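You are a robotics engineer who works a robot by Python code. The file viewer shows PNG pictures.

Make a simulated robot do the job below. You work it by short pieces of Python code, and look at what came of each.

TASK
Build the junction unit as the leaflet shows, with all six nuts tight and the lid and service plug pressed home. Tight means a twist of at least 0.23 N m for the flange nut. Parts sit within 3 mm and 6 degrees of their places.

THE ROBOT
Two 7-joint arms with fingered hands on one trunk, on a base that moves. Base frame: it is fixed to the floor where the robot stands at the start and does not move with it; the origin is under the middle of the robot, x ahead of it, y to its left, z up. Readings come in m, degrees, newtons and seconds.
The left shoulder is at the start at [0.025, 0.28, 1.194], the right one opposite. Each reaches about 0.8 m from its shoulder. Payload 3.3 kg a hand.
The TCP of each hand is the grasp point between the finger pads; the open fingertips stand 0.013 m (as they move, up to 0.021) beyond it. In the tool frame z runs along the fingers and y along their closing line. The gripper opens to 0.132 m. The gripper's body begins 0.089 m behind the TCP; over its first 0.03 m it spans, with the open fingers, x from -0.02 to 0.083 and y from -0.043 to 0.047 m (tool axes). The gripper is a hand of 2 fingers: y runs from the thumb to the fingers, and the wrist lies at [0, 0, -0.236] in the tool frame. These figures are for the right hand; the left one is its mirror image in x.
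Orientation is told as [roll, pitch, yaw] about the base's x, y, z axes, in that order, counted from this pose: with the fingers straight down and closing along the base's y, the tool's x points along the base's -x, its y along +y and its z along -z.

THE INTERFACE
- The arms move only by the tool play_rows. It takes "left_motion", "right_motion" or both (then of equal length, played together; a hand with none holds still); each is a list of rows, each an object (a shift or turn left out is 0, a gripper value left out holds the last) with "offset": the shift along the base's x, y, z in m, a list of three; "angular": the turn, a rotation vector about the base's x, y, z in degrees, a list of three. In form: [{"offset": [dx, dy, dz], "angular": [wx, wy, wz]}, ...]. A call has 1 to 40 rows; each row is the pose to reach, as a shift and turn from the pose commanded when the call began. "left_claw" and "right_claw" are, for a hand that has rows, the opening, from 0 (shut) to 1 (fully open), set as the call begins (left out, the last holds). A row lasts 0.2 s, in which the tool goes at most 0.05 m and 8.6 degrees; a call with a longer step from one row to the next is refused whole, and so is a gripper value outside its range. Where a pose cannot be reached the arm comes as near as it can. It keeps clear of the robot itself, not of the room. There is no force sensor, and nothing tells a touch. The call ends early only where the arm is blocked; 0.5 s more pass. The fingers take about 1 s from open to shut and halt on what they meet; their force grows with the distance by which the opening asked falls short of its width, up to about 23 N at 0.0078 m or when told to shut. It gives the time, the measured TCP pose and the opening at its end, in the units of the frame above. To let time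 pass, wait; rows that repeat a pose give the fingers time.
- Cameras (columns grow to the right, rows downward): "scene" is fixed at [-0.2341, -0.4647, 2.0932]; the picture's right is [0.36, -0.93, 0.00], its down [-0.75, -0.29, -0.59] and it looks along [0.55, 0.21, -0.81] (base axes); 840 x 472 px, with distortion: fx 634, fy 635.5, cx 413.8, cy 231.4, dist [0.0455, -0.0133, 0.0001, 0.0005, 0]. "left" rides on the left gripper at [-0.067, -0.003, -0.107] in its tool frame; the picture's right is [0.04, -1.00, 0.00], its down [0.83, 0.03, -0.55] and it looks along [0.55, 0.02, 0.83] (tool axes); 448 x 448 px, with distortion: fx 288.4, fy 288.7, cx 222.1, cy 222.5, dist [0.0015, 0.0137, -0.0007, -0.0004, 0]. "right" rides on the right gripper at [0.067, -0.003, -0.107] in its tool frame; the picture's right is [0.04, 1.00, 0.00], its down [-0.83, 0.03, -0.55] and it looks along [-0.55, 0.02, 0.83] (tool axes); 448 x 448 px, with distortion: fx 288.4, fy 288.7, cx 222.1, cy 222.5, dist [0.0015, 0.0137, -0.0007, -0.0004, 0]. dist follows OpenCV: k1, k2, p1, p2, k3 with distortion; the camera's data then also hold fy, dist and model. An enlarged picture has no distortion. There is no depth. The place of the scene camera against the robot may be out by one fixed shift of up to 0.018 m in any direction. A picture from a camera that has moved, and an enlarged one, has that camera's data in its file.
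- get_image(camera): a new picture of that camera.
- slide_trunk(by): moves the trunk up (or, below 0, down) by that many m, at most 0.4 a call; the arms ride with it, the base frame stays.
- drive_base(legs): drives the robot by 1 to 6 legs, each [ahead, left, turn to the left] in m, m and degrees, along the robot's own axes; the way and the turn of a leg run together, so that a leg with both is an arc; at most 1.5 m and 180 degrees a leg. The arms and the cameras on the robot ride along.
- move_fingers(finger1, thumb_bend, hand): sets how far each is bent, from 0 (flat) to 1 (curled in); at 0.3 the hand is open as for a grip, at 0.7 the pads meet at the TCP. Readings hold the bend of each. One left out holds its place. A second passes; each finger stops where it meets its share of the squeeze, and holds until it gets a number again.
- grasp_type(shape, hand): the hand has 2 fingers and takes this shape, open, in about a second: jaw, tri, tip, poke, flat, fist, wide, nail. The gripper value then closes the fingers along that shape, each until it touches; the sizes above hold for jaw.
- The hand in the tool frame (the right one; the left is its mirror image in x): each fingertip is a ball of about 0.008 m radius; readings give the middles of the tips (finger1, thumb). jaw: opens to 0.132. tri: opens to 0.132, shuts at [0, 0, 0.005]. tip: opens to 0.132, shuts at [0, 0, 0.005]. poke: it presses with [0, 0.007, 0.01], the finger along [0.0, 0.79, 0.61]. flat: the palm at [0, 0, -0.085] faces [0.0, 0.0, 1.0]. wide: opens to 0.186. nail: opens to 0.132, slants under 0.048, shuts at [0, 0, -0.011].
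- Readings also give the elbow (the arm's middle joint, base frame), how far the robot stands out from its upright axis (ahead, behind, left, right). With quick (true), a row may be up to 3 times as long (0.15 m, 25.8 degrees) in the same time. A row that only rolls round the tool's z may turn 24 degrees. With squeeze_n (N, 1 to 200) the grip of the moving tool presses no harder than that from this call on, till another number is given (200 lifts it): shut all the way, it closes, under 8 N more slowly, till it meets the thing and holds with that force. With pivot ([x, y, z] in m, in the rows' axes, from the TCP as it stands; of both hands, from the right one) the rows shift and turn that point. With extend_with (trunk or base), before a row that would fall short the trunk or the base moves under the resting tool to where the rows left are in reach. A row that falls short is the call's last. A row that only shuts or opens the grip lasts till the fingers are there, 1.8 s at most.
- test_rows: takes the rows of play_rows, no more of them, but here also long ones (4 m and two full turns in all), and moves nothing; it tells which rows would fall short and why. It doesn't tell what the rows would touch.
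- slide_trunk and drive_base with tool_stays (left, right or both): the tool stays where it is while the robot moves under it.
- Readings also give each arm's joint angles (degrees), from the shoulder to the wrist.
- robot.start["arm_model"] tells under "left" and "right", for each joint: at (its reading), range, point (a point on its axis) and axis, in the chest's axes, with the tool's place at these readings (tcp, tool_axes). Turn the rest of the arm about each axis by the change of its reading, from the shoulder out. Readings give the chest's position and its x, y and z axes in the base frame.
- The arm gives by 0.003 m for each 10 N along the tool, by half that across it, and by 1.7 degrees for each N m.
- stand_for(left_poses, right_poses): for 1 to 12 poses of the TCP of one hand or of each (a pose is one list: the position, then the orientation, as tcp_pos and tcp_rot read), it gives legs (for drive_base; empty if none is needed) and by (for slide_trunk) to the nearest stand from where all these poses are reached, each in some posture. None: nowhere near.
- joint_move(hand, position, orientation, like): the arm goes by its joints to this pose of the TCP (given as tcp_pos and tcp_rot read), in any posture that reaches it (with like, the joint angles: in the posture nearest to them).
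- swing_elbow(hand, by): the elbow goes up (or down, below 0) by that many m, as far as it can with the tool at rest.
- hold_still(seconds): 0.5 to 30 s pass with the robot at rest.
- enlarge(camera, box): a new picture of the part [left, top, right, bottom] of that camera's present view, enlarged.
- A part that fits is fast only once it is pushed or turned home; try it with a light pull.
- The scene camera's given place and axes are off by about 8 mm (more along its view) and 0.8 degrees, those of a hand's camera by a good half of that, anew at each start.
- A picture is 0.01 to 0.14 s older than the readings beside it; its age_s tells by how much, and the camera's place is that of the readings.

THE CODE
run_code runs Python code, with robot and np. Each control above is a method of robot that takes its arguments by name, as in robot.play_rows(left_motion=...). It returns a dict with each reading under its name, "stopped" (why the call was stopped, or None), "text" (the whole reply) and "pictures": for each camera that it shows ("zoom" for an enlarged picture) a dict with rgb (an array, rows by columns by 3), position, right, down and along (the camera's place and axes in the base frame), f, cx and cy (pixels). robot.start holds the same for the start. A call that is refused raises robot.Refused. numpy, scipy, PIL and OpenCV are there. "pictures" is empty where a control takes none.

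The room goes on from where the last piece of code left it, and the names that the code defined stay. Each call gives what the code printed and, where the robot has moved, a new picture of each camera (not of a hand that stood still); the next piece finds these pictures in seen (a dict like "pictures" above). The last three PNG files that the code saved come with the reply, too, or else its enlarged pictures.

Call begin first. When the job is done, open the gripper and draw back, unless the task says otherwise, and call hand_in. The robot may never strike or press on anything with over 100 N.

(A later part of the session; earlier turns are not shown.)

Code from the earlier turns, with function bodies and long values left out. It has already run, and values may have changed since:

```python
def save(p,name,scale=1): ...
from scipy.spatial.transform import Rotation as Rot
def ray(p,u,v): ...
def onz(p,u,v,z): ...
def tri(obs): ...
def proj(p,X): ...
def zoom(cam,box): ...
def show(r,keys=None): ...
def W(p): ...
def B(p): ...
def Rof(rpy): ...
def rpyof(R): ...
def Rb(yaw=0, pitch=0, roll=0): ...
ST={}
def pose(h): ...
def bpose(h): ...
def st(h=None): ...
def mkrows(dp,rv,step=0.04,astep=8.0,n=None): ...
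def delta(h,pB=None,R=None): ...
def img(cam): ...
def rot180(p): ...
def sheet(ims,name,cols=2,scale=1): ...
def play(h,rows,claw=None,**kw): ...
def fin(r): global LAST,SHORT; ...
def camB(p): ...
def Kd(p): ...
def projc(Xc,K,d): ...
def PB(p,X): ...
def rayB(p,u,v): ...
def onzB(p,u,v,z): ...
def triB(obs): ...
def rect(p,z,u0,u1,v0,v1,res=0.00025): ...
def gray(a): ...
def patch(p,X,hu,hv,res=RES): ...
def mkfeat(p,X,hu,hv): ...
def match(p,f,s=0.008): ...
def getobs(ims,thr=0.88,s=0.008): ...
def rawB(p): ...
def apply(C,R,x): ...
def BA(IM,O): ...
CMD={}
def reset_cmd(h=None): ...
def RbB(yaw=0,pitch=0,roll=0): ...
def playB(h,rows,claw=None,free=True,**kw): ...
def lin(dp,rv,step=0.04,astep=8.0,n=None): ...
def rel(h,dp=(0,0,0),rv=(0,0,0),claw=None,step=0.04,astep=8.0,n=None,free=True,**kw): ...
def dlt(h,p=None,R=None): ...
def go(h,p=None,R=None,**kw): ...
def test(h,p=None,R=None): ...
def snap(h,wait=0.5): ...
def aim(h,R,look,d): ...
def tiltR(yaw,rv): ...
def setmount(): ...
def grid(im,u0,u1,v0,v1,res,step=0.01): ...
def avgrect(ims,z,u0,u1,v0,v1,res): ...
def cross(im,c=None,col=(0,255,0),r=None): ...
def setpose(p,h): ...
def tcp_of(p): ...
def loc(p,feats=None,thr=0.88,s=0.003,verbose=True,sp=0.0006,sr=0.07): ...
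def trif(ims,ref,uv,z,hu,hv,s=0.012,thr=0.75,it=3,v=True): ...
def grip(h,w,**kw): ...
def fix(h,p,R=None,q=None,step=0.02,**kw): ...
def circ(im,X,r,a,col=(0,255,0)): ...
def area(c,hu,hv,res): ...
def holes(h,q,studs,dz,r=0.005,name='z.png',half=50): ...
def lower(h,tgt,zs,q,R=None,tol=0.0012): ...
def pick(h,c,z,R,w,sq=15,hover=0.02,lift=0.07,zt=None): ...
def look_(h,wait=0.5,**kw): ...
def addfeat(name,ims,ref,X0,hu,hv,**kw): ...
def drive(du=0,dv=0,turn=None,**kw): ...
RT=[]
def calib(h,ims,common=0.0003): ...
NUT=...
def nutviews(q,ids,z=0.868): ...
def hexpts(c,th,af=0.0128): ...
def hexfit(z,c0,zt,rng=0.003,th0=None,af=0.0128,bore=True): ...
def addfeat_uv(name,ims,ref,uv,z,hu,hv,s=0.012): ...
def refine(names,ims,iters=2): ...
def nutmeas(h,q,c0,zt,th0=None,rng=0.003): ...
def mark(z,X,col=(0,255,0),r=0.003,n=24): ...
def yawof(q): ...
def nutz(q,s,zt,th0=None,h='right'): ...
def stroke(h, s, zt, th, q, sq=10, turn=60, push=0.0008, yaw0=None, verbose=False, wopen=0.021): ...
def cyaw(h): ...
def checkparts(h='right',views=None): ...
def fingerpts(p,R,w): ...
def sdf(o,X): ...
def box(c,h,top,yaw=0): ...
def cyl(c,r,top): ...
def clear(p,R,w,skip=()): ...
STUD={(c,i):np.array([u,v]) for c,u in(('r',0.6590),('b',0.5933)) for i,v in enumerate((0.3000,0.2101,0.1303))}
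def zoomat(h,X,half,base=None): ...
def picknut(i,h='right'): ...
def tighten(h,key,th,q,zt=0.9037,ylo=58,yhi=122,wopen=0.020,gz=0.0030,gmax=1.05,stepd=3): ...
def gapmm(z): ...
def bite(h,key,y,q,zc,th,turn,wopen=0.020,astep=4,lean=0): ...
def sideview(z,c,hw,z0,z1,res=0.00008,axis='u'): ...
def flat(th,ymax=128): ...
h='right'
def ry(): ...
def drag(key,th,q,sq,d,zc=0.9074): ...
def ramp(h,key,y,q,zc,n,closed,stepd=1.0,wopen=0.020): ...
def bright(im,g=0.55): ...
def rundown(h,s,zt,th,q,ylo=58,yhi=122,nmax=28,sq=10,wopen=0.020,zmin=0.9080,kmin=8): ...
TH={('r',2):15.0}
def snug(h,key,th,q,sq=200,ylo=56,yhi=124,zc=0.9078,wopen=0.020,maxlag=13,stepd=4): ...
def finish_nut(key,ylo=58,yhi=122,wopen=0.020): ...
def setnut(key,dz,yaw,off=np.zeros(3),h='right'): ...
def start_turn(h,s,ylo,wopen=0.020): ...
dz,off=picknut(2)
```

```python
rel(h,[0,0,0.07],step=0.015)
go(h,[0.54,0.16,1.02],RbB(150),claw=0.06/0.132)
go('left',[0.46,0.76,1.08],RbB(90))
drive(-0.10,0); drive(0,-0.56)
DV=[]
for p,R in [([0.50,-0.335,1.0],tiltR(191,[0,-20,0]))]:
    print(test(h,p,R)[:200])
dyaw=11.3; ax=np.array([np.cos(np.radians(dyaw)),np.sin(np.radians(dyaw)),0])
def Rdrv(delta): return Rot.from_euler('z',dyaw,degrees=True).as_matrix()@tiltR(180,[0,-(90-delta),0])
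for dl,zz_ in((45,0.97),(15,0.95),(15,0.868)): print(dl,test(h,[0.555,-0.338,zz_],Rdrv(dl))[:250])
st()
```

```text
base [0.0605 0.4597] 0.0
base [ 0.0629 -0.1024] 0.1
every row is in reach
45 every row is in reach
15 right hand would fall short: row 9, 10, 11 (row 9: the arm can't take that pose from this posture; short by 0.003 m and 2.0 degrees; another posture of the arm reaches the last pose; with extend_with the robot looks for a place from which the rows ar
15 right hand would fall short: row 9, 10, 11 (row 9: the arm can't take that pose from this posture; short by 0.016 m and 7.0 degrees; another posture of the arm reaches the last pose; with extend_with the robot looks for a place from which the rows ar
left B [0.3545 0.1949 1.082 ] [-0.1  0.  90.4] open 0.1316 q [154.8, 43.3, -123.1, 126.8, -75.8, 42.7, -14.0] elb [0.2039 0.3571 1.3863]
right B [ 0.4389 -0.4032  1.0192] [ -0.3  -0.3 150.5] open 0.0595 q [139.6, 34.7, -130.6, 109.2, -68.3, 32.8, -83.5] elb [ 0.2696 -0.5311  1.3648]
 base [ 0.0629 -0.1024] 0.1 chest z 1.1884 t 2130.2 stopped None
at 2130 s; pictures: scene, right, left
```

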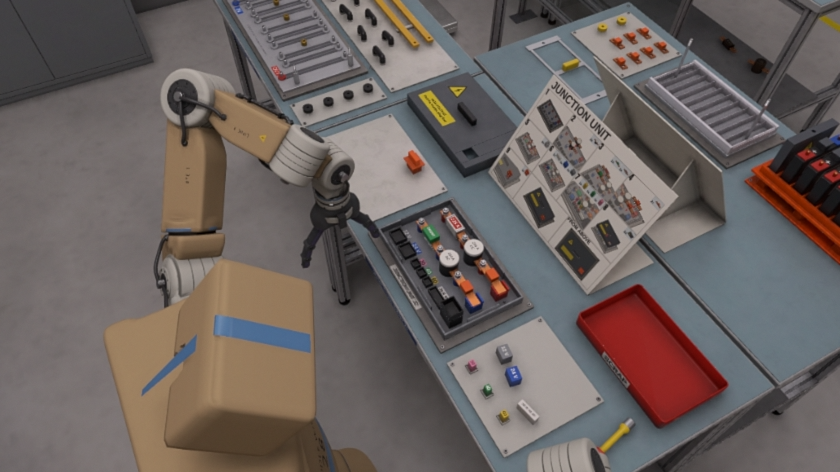

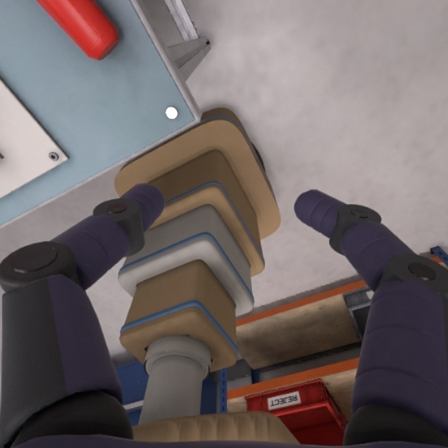

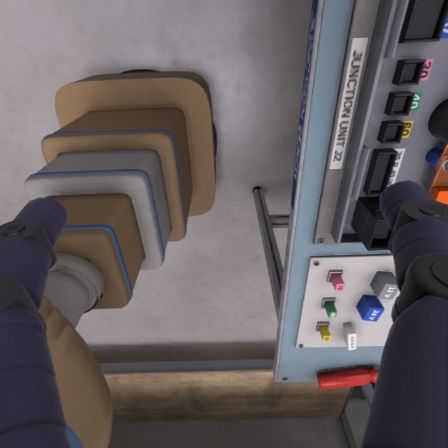

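```python
DV=[]
for p,R in [([0.53,-0.345,0.96],RbB(101)),([0.55,-0.338,0.95],Rdrv(60)),([0.52,-0.345,0.95],Rdrv(40))]:
    t=test(h,p,R)
    if 'every' not in t: print(t[:150]); continue
    go(h,p,R,claw=0.8); DV.append(look_(h))
for dl in (35,30,25,20): print(dl,test(h,[0.555,-0.338,0.868],Rdrv(dl))[:200])
st('right')
a=(0.51,0.75,-0.37,-0.28,0.0003)
sheet([grid(rect(p,0.8675,*a),*a) for p in DV+RT[:2]],'cal2.png',5); sheet(DV,'cal.png',3)
```

```text
loc 1 maxerr 0.01 tcp [ 0.5311 -0.3435  0.9589] [  0.44   0.1  101.12] vs cmd mm [ 0.4  1.1 -0.8]
loc 0  tcp [ 0.5498 -0.3369  0.9509] [  -0.21   29.97 -169.01] vs cmd mm [0.5 1.3 1. ]
loc 1 maxerr 0.01 tcp [ 0.5192 -0.3439  0.9506] [  -0.58   49.94 -168.96] vs cmd mm [-0.4  1.2  0.5]
35 every row is in reach
30 right hand would fall short: row 3 (row 3: joint 3, 7 at its end (1 is at the shoulder); short by 0.005 m and 1.0 degrees; another posture of the arm reaches the last pose; with extend_with the robot 
25 right hand would fall short: row 3 (row 3: joint 3, 7 at its end (1 is at the shoulder); short by 0.03 m and 6.0 degrees; another posture of the arm reaches the last pose; with extend_with the robot l
20 right hand would fall short: row 2, 3 (row 2: joint 3, 7 at its end (1 is at the shoulder); short by 0.016 m and 4.0 degrees; another posture of the arm reaches the last pose; with extend_with the rob
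right B [ 0.5183 -0.3455  0.9503] [  -0.6   49.9 -169. ] open 0.1043 q [112.0, 48.9, -124.9, 135.4, -43.2, -49.6, -121.3] elb [ 0.29   -0.5867  1.2477]
 base [ 0.063  -0.1017] 0.2 chest z 1.1903 t 2138.6 stopped None
at 2139 s; pictures: scene, right, cal2.png, cal.png
```

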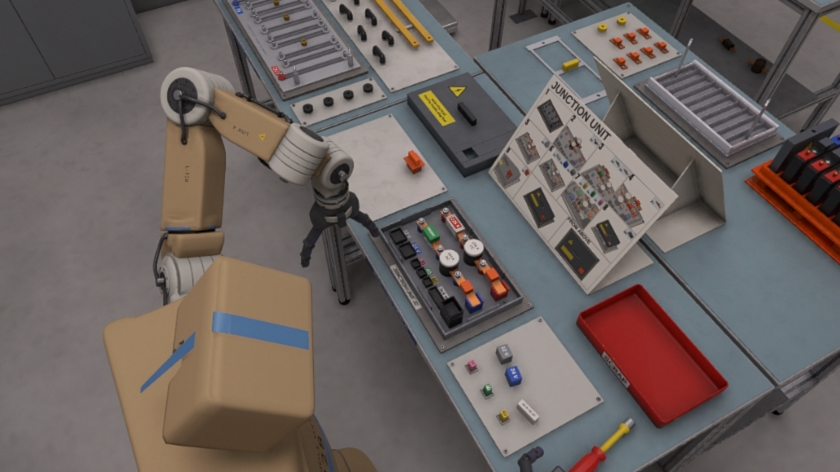

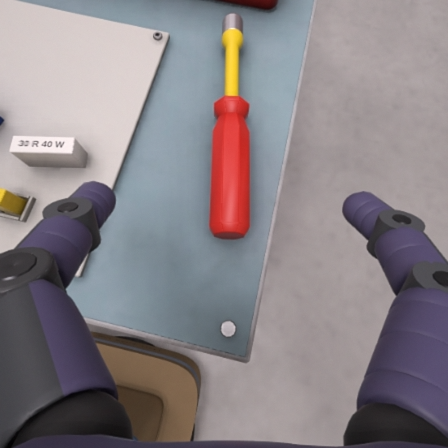

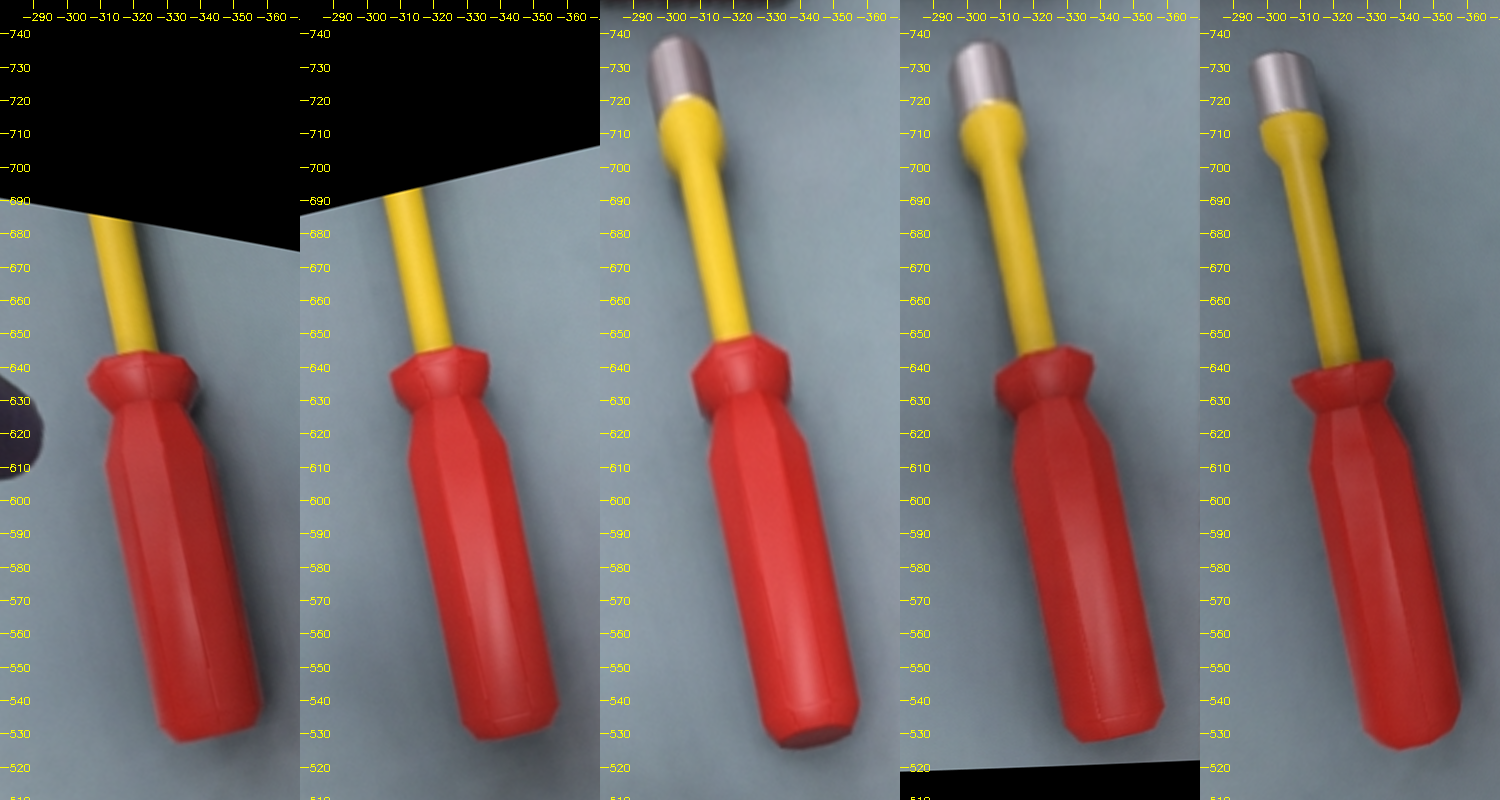

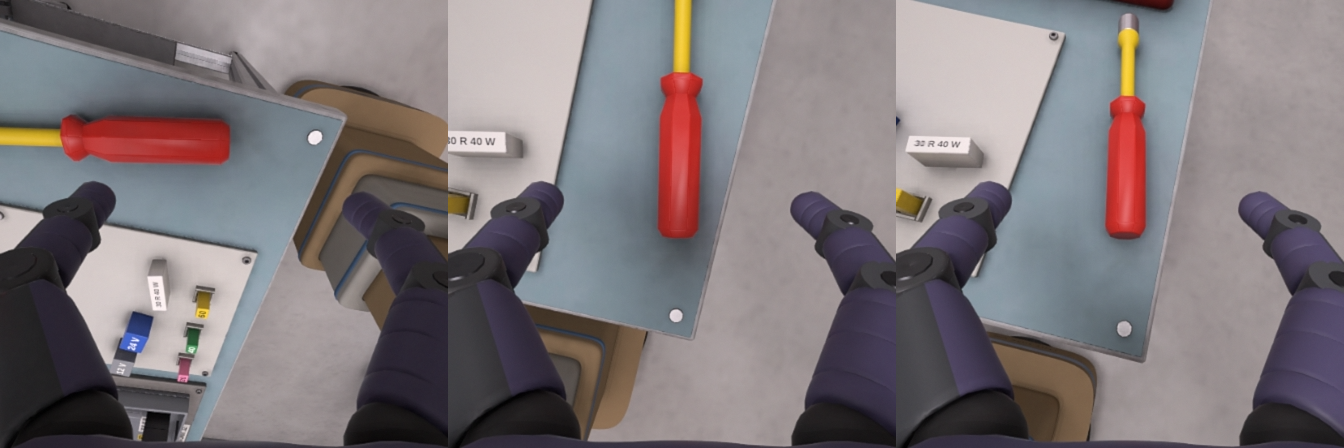

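```python
import inspect
print(st())
p=robot.get_image(camera='scene')['pictures']['scene']
from PIL import Image
Image.fromarray(p['rgb']).save('s.png')
p=robot.get_image(camera='right')['pictures']['right']
Image.fromarray(p['rgb']).save('r.png')
p=robot.get_image(camera='left')['pictures']['left']
Image.fromarray(p['rgb']).save('l.png')
```

```text
left B [0.3536 0.1971 1.0799] [ 0.   0.3 90.4] open 0.1316 q [154.6, 43.2, -123.1, 126.9, -75.7, 42.6, -13.7] elb [0.2041 0.3604 1.3877]
right B [ 0.5183 -0.3455  0.9503] [  -0.6   49.9 -169. ] open 0.1043 q [112.0, 48.9, -124.9, 135.4, -43.2, -49.6, -121.3] elb [ 0.29   -0.5867  1.2477]
 base [ 0.063  -0.1017] 0.2 chest z 1.1903 t 2138.6 stopped None
None
at 2139 s; pictures: s.png, r.png, l.png
```

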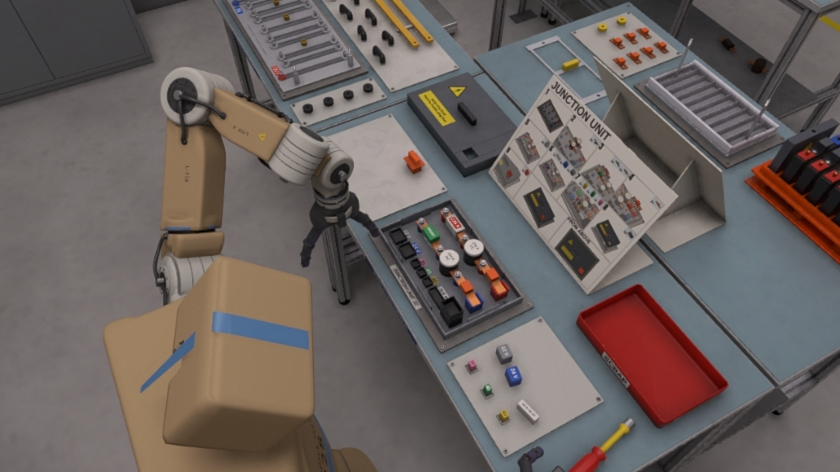

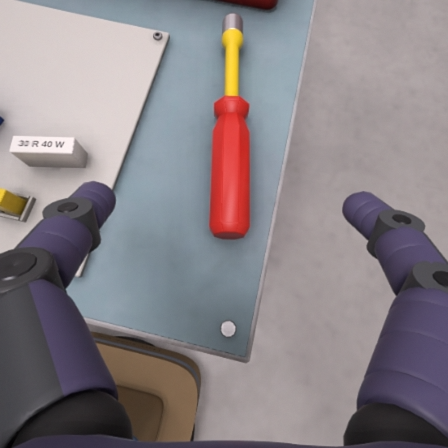

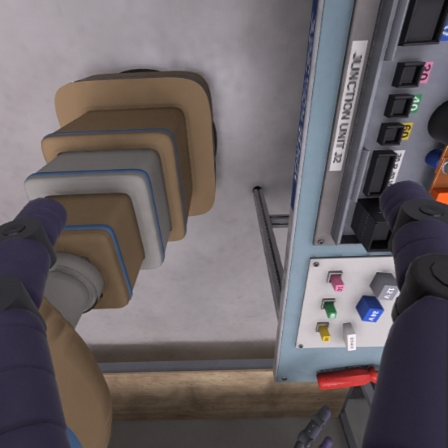

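```python
h='right'
print(dyaw,ax)
Rg=Rdrv(36)
bc=np.array([0.5565,-0.3385,0.868])
tg=bc-0.005*Rg[:,2]
print(tg,test(h,tg+[0,0,0.03],Rg),test(h,tg,Rg))
go(h,tg+[0,0,0.035],Rg,claw=0.06/0.132)
q=look_(h)
a=(0.50,0.76,-0.38,-0.27,0.0004)
im=rect(q,0.8675,*a); im=circ(im,bc,0.002,a)
save(grid(im,*a,step=0.02),'a.png',1.3)
st(h)
```

```text
11.3 [0.9806 0.1959 0.    ]
[ 0.5525 -0.3393  0.8709] every row is in reach every row is in reach
loc 0  tcp [ 0.5525 -0.3385  0.907 ] [   0.19   53.88 -168.49] vs cmd mm [0.2 0.6 1.1]
right B [ 0.5512 -0.3384  0.9058] [   0.1   54.  -168.6] open 0.0535 q [96.9, 49.8, -126.0, 125.0, -14.6, -55.2, -150.4] elb [ 0.2952 -0.5921  1.1967]
 base [ 0.063  -0.1017] 0.2 chest z 1.1911 t 2140.0 stopped None
at 2140 s; pictures: scene, right, a.png
```

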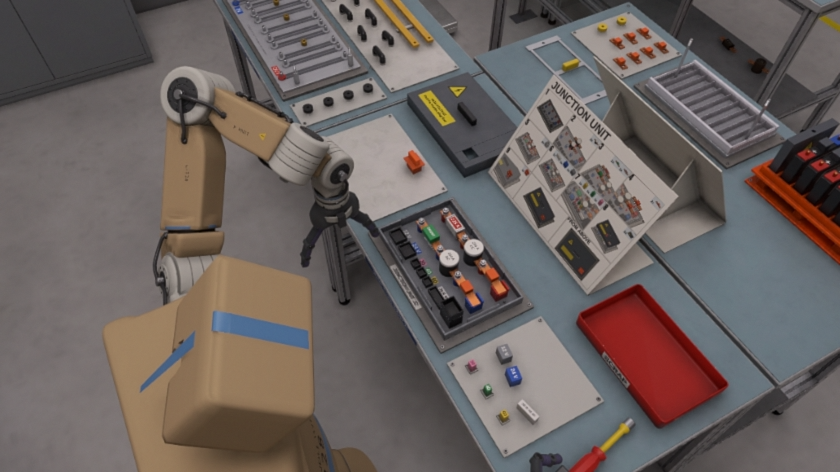

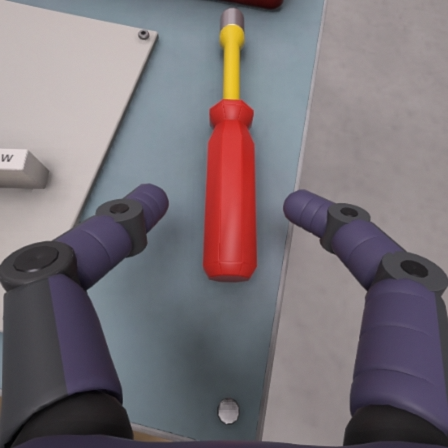

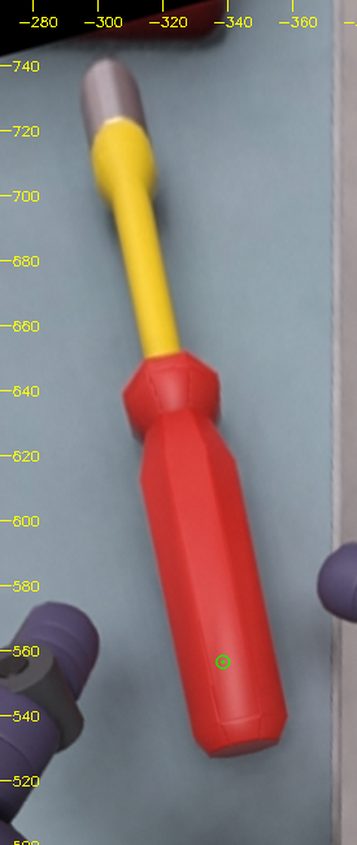

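```python
DRV0=dict(tg=tg.copy(),R=Rg.copy(),q=q)
go(h,tg,Rg,step=0.012)
qa=look_(h)
grip(h,0,squeeze_n=200); qb=look_(h); print(ST['right_opening'])
rel(h,[0,0,0.02],step=0.008); qc=look_(h); print(ST['right_opening'])
sheet([qa,qb,qc],'a.png',3)
st(h)
```

```text
loc 0  tcp [ 0.5533 -0.337   0.8732] [   0.22   53.95 -168.47] vs cmd mm [0.8 2.  2.2]
loc 0  tcp [ 0.5534 -0.3371  0.873 ] [   0.22   53.95 -168.48] vs cmd mm [0.9 2.  1.9]
0.0265
loc 0  tcp [ 0.5527 -0.3367  0.8933] [   0.06   53.78 -168.62] vs cmd mm [0.1 2.4 2.2]
0.0266
right B [ 0.5525 -0.3365  0.8934] [   0.2   53.9 -168.7] open 0.0266 q [93.7, 49.5, -126.4, 123.3, -9.1, -55.5, -155.3] elb [ 0.2989 -0.588   1.1793]
 base [ 0.063  -0.1017] 0.2 chest z 1.1911 t 2145.7 stopped None
at 2146 s; pictures: scene, right, a.png
```

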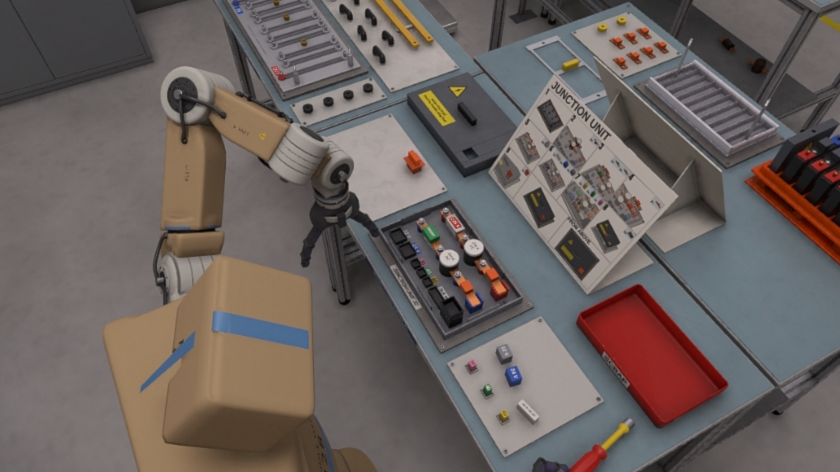

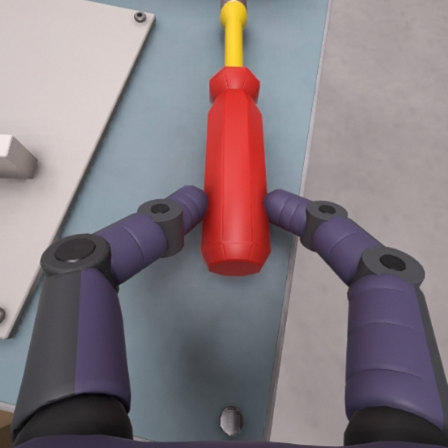

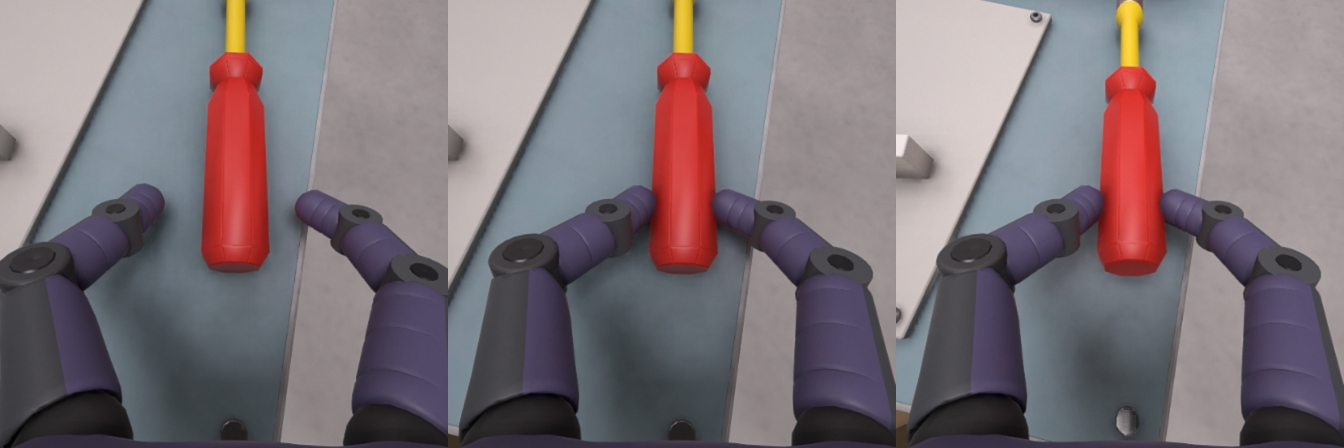

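```python
L=0.184
axv=np.array(ax)
tip0=np.array([0.736,-0.302,0.8615])
def arcpose(phi,delta,slide=0.0):
    R=Rdrv(delta); c=tip0-axv*slide-axv*L*np.cos(np.radians(phi))+np.array([0,0,L*np.sin(np.radians(phi))-0.0095*(1-np.cos(np.radians(phi)))])
    return c-0.005*R[:,2],R
def path(h,poses):
    return [dlt(h,p,R) for p,R in poses]
def testp(h,poses):
    rr=[dict(offset=[float(x) for x in W(a)],angular=[float(x) for x in W(b)]) for a,b in path(h,poses)]
    return robot.test_rows(**{h+'_motion':rr})['text'].split('\n')[0]
phs=np.linspace(12,88,20)
P=[arcpose(p,np.interp(p,[8,88],[36,90]),np.interp(p,[8,88],[0,0.04])) for p in phs]
print(CMD[h]['p'],P[0][0],P[-1][0]); print(testp(h,P))
```

```text
[ 0.5525 -0.339   0.8911] [ 0.5537 -0.3384  0.9027] [ 0.6905 -0.3111  1.0412]
right hand would fall short: row 16, 17, 18, 19, 20 (row 16: the arm can't take that pose from this posture; short by 0.004 m and 1.0 degrees; no clear posture reaches the last pose from here; it does with the base 0.1 m ahead and 0.0 to the left and the trunk moved by 0.15; it does with the tool turned by [-15.0, -26.0, 0.0] degrees about the base axes; with extend_with the robot looks for a place from which the rows are in reach)
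at 2146 s; pictures: scene
```

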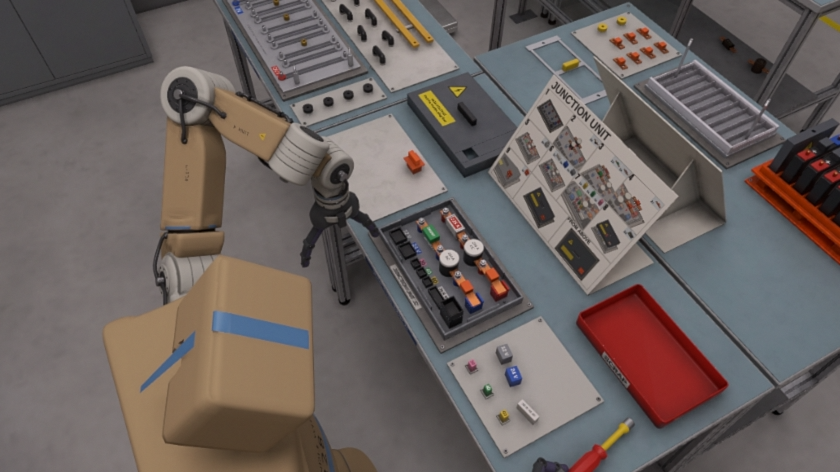

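```python
phs=np.linspace(12,70,20)
P=[arcpose(p,np.interp(p,[8,70],[36,62]),np.interp(p,[8,70],[0,0.05])) for p in phs]
print(P[-1][0]); t=testp(h,P); print(t)
if t.startswith('every'):
    playB(h,path(h,P[:10])); qa=look_(h); print(ST['right_opening'])
    playB(h,path(h,P[10:])); qb=look_(h); print(ST['right_opening'])
    sheet([qa,qb],'a.png',2)
st(h)
```

```text
[ 0.623  -0.3246  1.0326]
every row is in reach
loc 2 maxerr 0.04 tcp [ 0.5682 -0.3345  0.9813] [  -0.2   41.1 -169.2] vs cmd mm [-0.4  0.8  1.1]
0.0266
loc 0  tcp [ 0.6243 -0.3246  1.0333] [  -0.02   28.02 -168.62] vs cmd mm [ 1.4 -0.2  0.8]
0.0266
right B [ 0.6235 -0.3229  1.0329] [   0.    28.  -168.8] open 0.0266 q [120.4, 26.8, -112.8, 85.8, -63.3, 5.3, -130.3] elb [ 0.3327 -0.4909  1.3122]
 base [ 0.063  -0.1017] 0.2 chest z 1.1915 t 2151.6 stopped None
at 2152 s; pictures: scene, right, a.png
```

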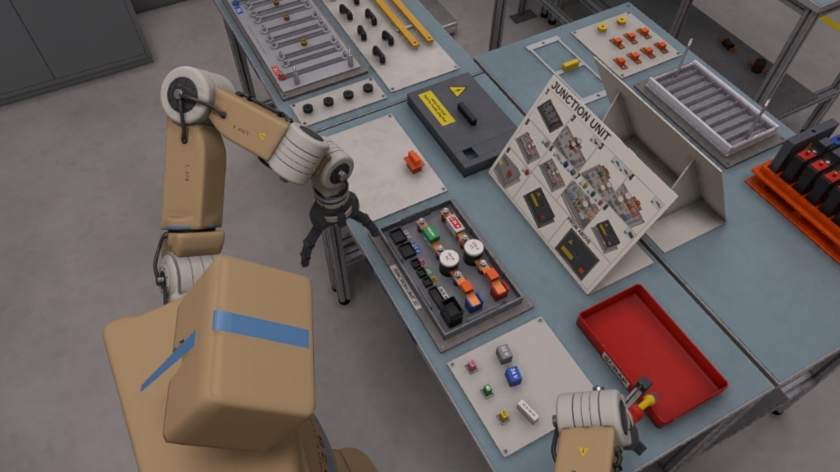

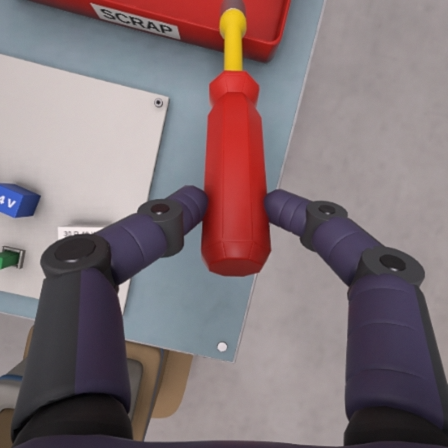

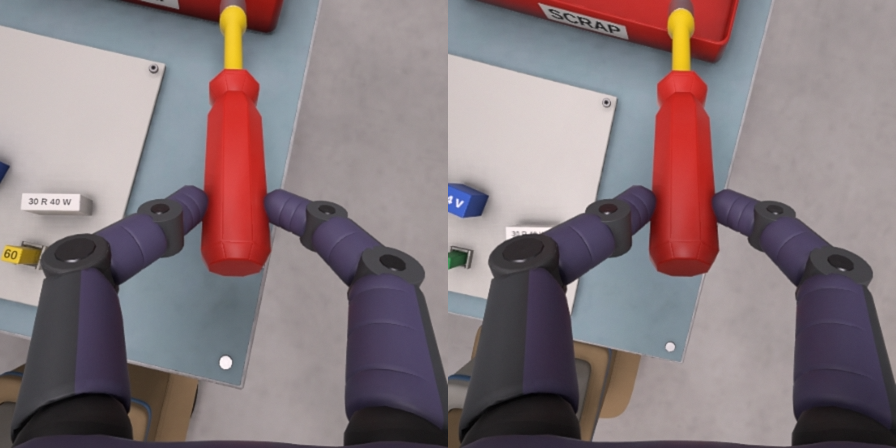

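```python
def Rd2(yaw,delta): return Rot.from_euler('z',yaw,degrees=True).as_matrix()@tiltR(180,[0,-(90-delta),0])
for yw in [60,75,90]:
  for dl in [30,40,50]:
    for p in [[0.45,-0.27,1.12],[0.5,-0.3,1.1]]:
        print(yw,dl,p,test('right',p,Rd2(yw,dl))[:110])
for th in [-30,-40,-50]:
    R=tiltR(90,[th,0,0]); p=aim('left',R,[0.48,-0.07,1.09],0.2); print(th,p,test('left',p,R)[:120])
```

```text
60 30 [0.45, -0.27, 1.12] every row is in reach
60 30 [0.5, -0.3, 1.1] every row is in reach
60 40 [0.45, -0.27, 1.12] every row is in reach
60 40 [0.5, -0.3, 1.1] every row is in reach
60 50 [0.45, -0.27, 1.12] every row is in reach
60 50 [0.5, -0.3, 1.1] every row is in reach
75 30 [0.45, -0.27, 1.12] right hand would fall short: row 9 (row 9: joint 3, 7 at its end (1 is at the shoulder); short by 0.005 m and 
75 30 [0.5, -0.3, 1.1] right hand would fall short: row 9 (row 9: joint 3, 7 at its end (1 is at the shoulder); short by 0.016 m and 
75 40 [0.45, -0.27, 1.12] every row is in reach
75 40 [0.5, -0.3, 1.1] right hand would fall short: row 9 (row 9: joint 3, 7 at its end (1 is at the shoulder); short by 0.008 m and 
75 50 [0.45, -0.27, 1.12] every row is in reach
75 50 [0.5, -0.3, 1.1] every row is in reach
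90 30 [0.45, -0.27, 1.12] right hand would fall short: row 10, 11 (row 10: joint 3, 7 at its end (1 is at the shoulder); short by 0.015 
90 30 [0.5, -0.3, 1.1] right hand would fall short: row 9, 10, 11 (row 9: joint 3, 7 at its end (1 is at the shoulder); short by 0.00
90 40 [0.45, -0.27, 1.12] right hand would fall short: row 10, 11 (row 10: joint 3, 7 at its end (1 is at the shoulder); short by 0.008 
90 40 [0.5, -0.3, 1.1] right hand would fall short: row 9, 10, 11 (row 9: joint 3, 7 at its end (1 is at the shoulder); short by 0.00
90 50 [0.45, -0.27, 1.12] right hand would fall short: row 10 (row 10: joint 3, 7 at its end (1 is at the shoulder); short by 0.019 m an
90 50 [0.5, -0.3, 1.1] right hand would fall short: row 9, 10 (row 9: joint 3, 7 at its end (1 is at the shoulder); short by 0.016 m 
-30 [ 0.481  -0.0033  1.1196] every row is in reach
-40 [0.481  0.0009 1.1076] every row is in reach
-50 [0.481  0.0028 1.095 ] every row is in reach
at 2152 s; pictures: scene
```

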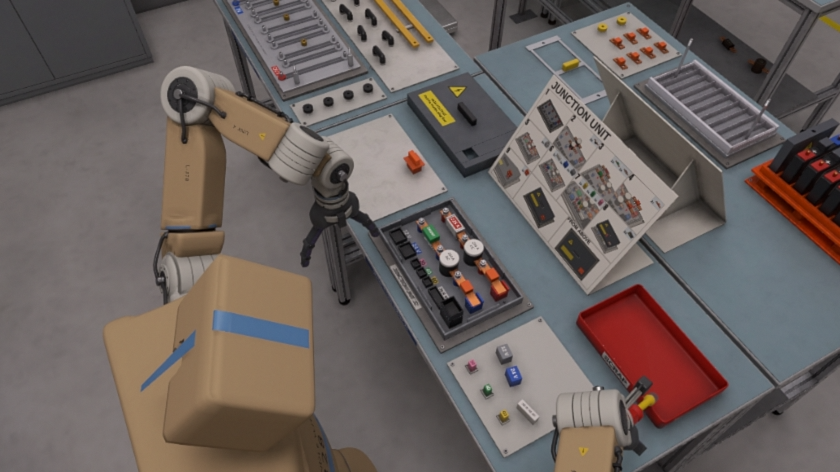

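```python
go('right',[0.45,-0.27,1.14],Rd2(65,30),step=0.025,astep=5)
tipx=np.array([0.45,-0.27,1.14])+0.187*np.array([np.cos(np.radians(65)),np.sin(np.radians(65)),0])
print(tipx)
R=tiltR(90,[-50,0,0]); p=aim('left',R,tipx,0.22); print(p,test('left',p,R)[:120])
go('left',p,R)
ql=look_('left'); zl=zoomat('left',tipx,50,ql); save(zl,'a.png'); st()
```

```text
[ 0.529  -0.1005  1.14  ]
[ 0.5304 -0.0079  1.1472] every row is in reach
loc 0  tcp [ 0.5292 -0.0056  1.1466] [-0.05 50.18 89.91] vs cmd mm [-1.   1.7 -0.4]
left B [ 0.5301 -0.0066  1.1467] [ 0.  50.1 89.9] open 0.1316 q [120.4, 34.8, -105.2, 81.3, -41.7, 50.6, -13.2] elb [0.313  0.3213 1.3086]
right B [ 0.4505 -0.2699  1.1406] [  -0.6   60.2 -115.5] open 0.0266 q [124.5, 72.1, -102.3, 129.6, -34.9, 18.3, -167.0] elb [ 0.1874 -0.6503  1.2496]
 base [ 0.063  -0.1017] 0.2 chest z 1.192 t 2157.1 stopped None
at 2157 s; pictures: scene, right, left, a.png
```

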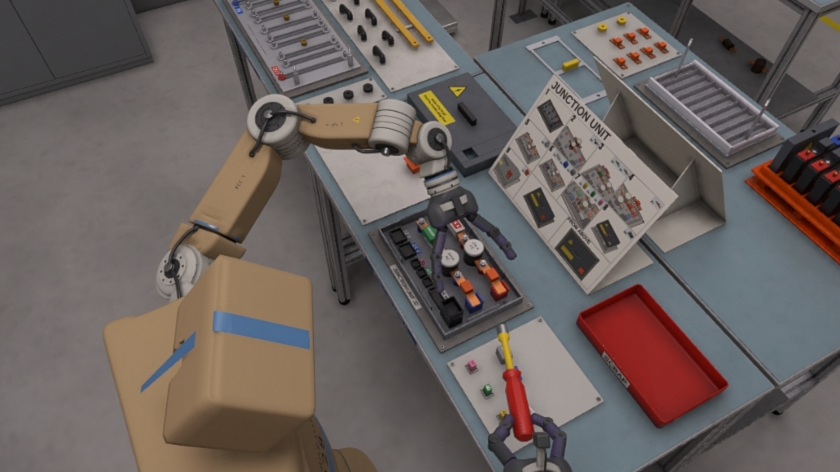

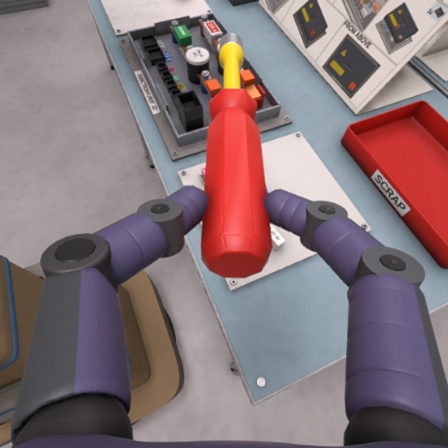

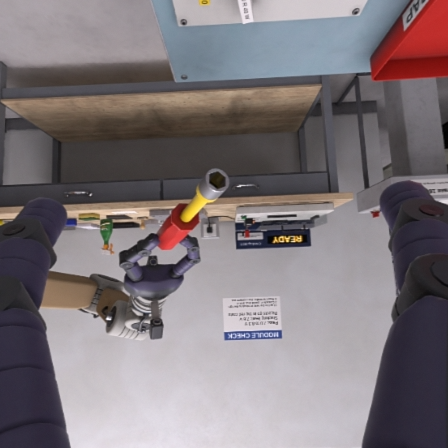

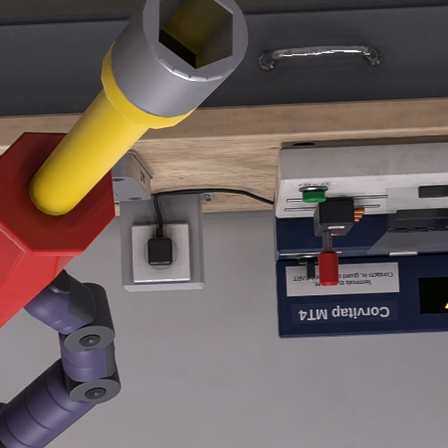

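```python
zl=zoom('left',[215-38,183-38,215+38,183+38]); zl['h']='left'; zl['C'],zl['Rc']=ql['C'],ql['Rc']
m=zl['f']/288.4; zl['cx']+=(m-1)/2; zl['cy']+=(m-1)/2
save(bright(zl['rgb'],0.6),'a.png',2)
qr=look_('right'); zr=zoom('right',[231-38,52-38,231+38,52+38]); save(zr,'b.png')
print(tcp_of(qr))
```

```text
loc 0  tcp [ 0.45   -0.2695  1.1409] [  -0.56   60.26 -115.37] vs cmd mm [-0.1  0.5  0.8]
(array([ 0.45  , -0.2695,  1.1409]), array([[ 0.2126,  0.9072,  0.3631],
       [ 0.4483, -0.4207,  0.7887],
       [ 0.8682, -0.0049, -0.4961]]))
at 2158 s; pictures: scene, a.png, b.png
```

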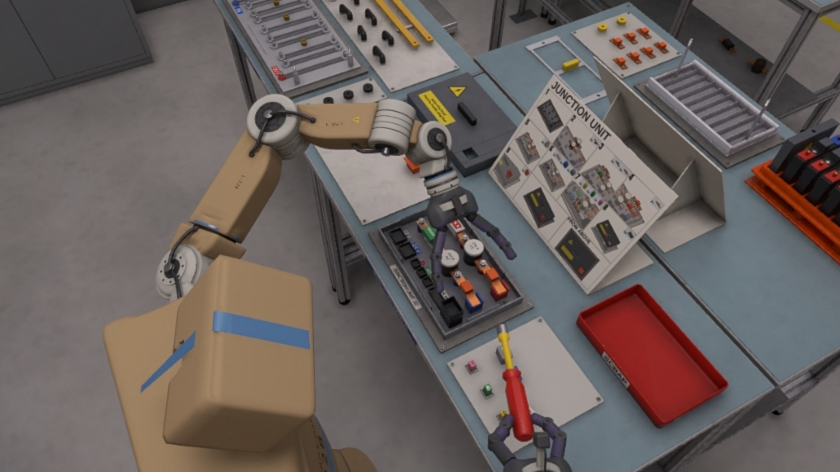

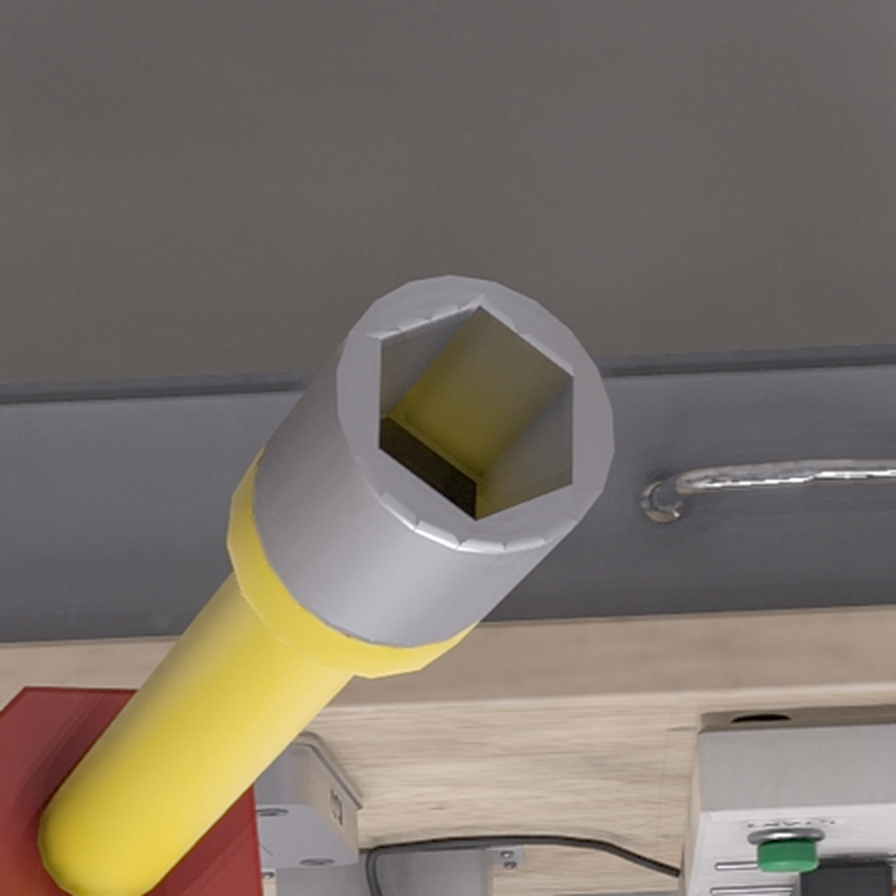

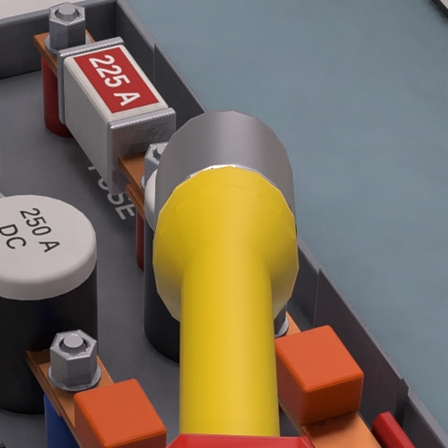

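```python
zr['h']='right'; zr['C'],zr['Rc']=qr['C'],qr['Rc']; m=zr['f']/288.4; zr['cx']+=(m-1)/2; zr['cy']+=(m-1)/2
T,res=triB([(zl,238.0,205.6),(zr,227.5,179)]); print(T,res)
t,R=tcp_of(qr); Tt=R.T@(T-t); print('tool',Tt,np.linalg.norm(Tt-[0,0,0.005]),np.degrees(np.arctan2(Tt[0],Tt[2]-0.005)))
a_=R@(Tt-[0,0,0.005]); a_/=np.linalg.norm(a_)
def onplane(p,u,v,X,n):
    o,d=rayB(p,u,v); return o+d*((X-o)@n)/(d@n)
T2=onplane(zl,238,205.6,T,a_)
ey=R[:,1]; ex=np.cross(ey,a_)
for (u,v) in [(480,307),(572,375),(572,484),(477,519),(379,447),(381,339),(612,420),(337,395),(452,276),(490,553)]:
    X=onplane(zl,u/2-0.25,v/2-0.25,T,a_)-T2; print(round(np.linalg.norm(X)*1000,2),round(np.degrees(np.arctan2(X@ex,X@ey)),1))
print(np.linalg.norm(T-qr['C'])*69.5/zr['f']*np.cos(np.radians(30))**2)
```

```text
[ 0.5255 -0.1083  1.1049] [0.51, 0.51]
tool [0.0571 0.0008 0.1724] 0.17682781875308423 18.823329783207242
7.79 -81.3
7.94 -23.8
7.84 37.4
7.74 96.6
7.76 157.2
7.78 -142.4
9.78 -0.6
9.67 -177.2
9.83 -93.3
10.04 91.5
0.008647864381384863
at 2158 s; pictures: none, as the robot has not moved
```

```python
go('left',[0.42,0.15,1.10],RbB(90))
go('right',[0.50,-0.30,1.12],Rd2(11,62),step=0.025,astep=5)
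r=fin(robot.slide_trunk(by=0.12)); reset_cmd(); st()
for yw in [170,150,120,90]:
    R=RbB(yw)@Rot.from_euler('y',-19,degrees=True).as_matrix()
    print(yw,R@np.array([0.0571,0,0.1674]),test('right',[0.53,-0.30,1.10],R)[:150])
```

```text
left B [0.4212 0.1522 1.2178] [-0.1 -0.1 89.9] open 0.1316 q [140.8, 29.7, -114.6, 103.6, -84.0, 41.8, -23.6] elb [0.2608 0.2994 1.5041]
right B [ 0.5005 -0.3     1.2401] [   0.1   28.1 -169.1] open 0.0266 q [130.0, 32.2, -93.5, 111.9, -83.8, 11.2, -109.1] elb [ 0.2871 -0.5125  1.4741]
 base [ 0.063  -0.1017] 0.2 chest z 1.3081 t 2164.6 stopped None
170 [-0.0005  0.0001 -0.1769] right hand would fall short: row 7 (row 7: joint 3 at its end (1 is at the shoulder); short by 0.023 m and 8.0 degrees; the last pose is in reach with
150 [-0.0004  0.0003 -0.1769] right hand would fall short: row 8 (row 8: joint 3 at its end (1 is at the shoulder); short by 0.01 m and 4.0 degrees; another posture of the arm reac
120 [-0.0003  0.0004 -0.1769] every row is in reach
90 [ 0.      0.0005 -0.1769] every row is in reach
at 2165 s; pictures: scene, right, left
```

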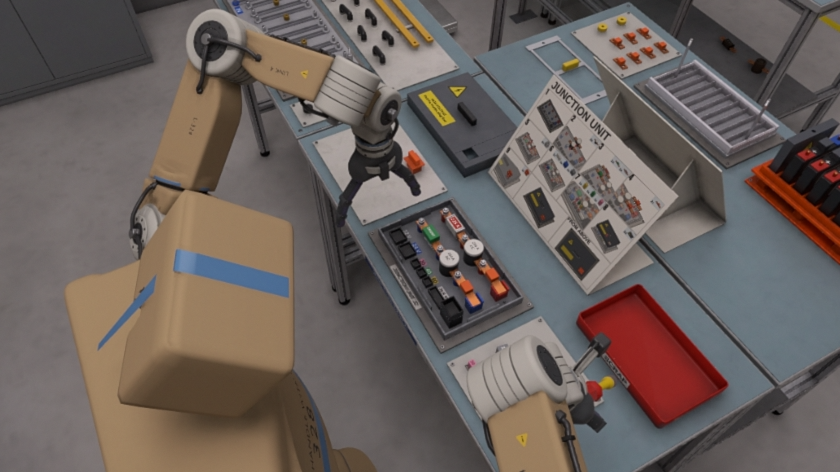

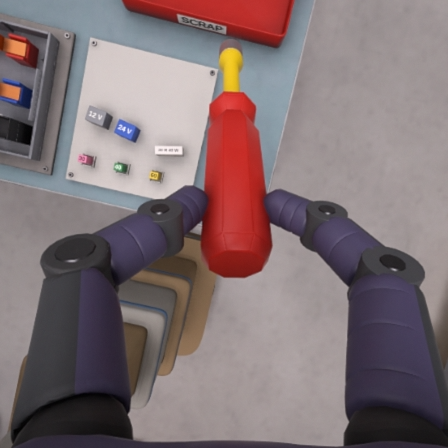

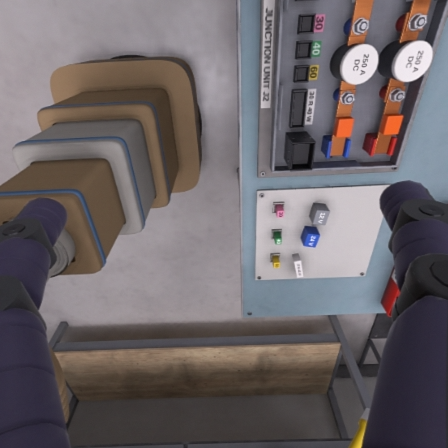

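```python
h='right'
Rv=RbB(90)@Rot.from_euler('y',-19,degrees=True).as_matrix()
spot=np.array([0.54,-0.30])
def hold(T,Rh,tipt=None):
    return np.asarray(T)-Rh@(TIPT if tipt is None else tipt)
TIPT=Tt.copy()
go(h,hold([*spot,0.93],Rv),Rv,step=0.025,astep=6)
go(h,hold([*spot,0.865],Rv),Rv,step=0.015)
R=tiltR(90,[-15,0,0]); p=aim('left',R,[*spot,0.87],0.36); print(p,test('left',p,R)[:120])
go('left',p,R)
qr=look_('right'); ql=look_('left')
t,R=tcp_of(qr); T=t+R@TIPT; print(T)
zl=zoomat('left',T,38,ql); zr=zoomat('right',T,38,qr)
sheet([mark(zl,T,r=0.0098),mark(zr,T,r=0.0098)],'a.png'); st()
```

```text
[ 0.5442 -0.1238  1.0214] every row is in reach
loc 0  tcp [ 0.54   -0.3036  1.0459] [ -0.05 -19.28  89.94] vs cmd mm [-0.7 -2.  -0.4]
loc 4 maxerr 0.11 tcp [ 0.5458 -0.1241  1.0221] [ 0.02 14.92 90.06] vs cmd mm [ 0.9  0.5 -0.2]
[ 0.5393 -0.3005  0.8644]
left B [ 0.5453 -0.1254  1.0216] [ 0.  14.8 90.1] open 0.1316 q [102.2, -16.0, -126.2, 44.3, -50.8, 40.9, -15.3] elb [0.3566 0.0754 1.3491]
right B [ 0.541  -0.3029  1.0458] [ -0.2 -19.3  90. ] open 0.0266 q [103.0, 28.4, -108.0, 74.8, -66.0, 26.5, -38.8] elb [ 0.3491 -0.4978  1.3597]
 base [ 0.063  -0.1017] 0.2 chest z 1.3087 t 2173.6 stopped None
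at 2174 s; pictures: scene, right, left, a.png
```

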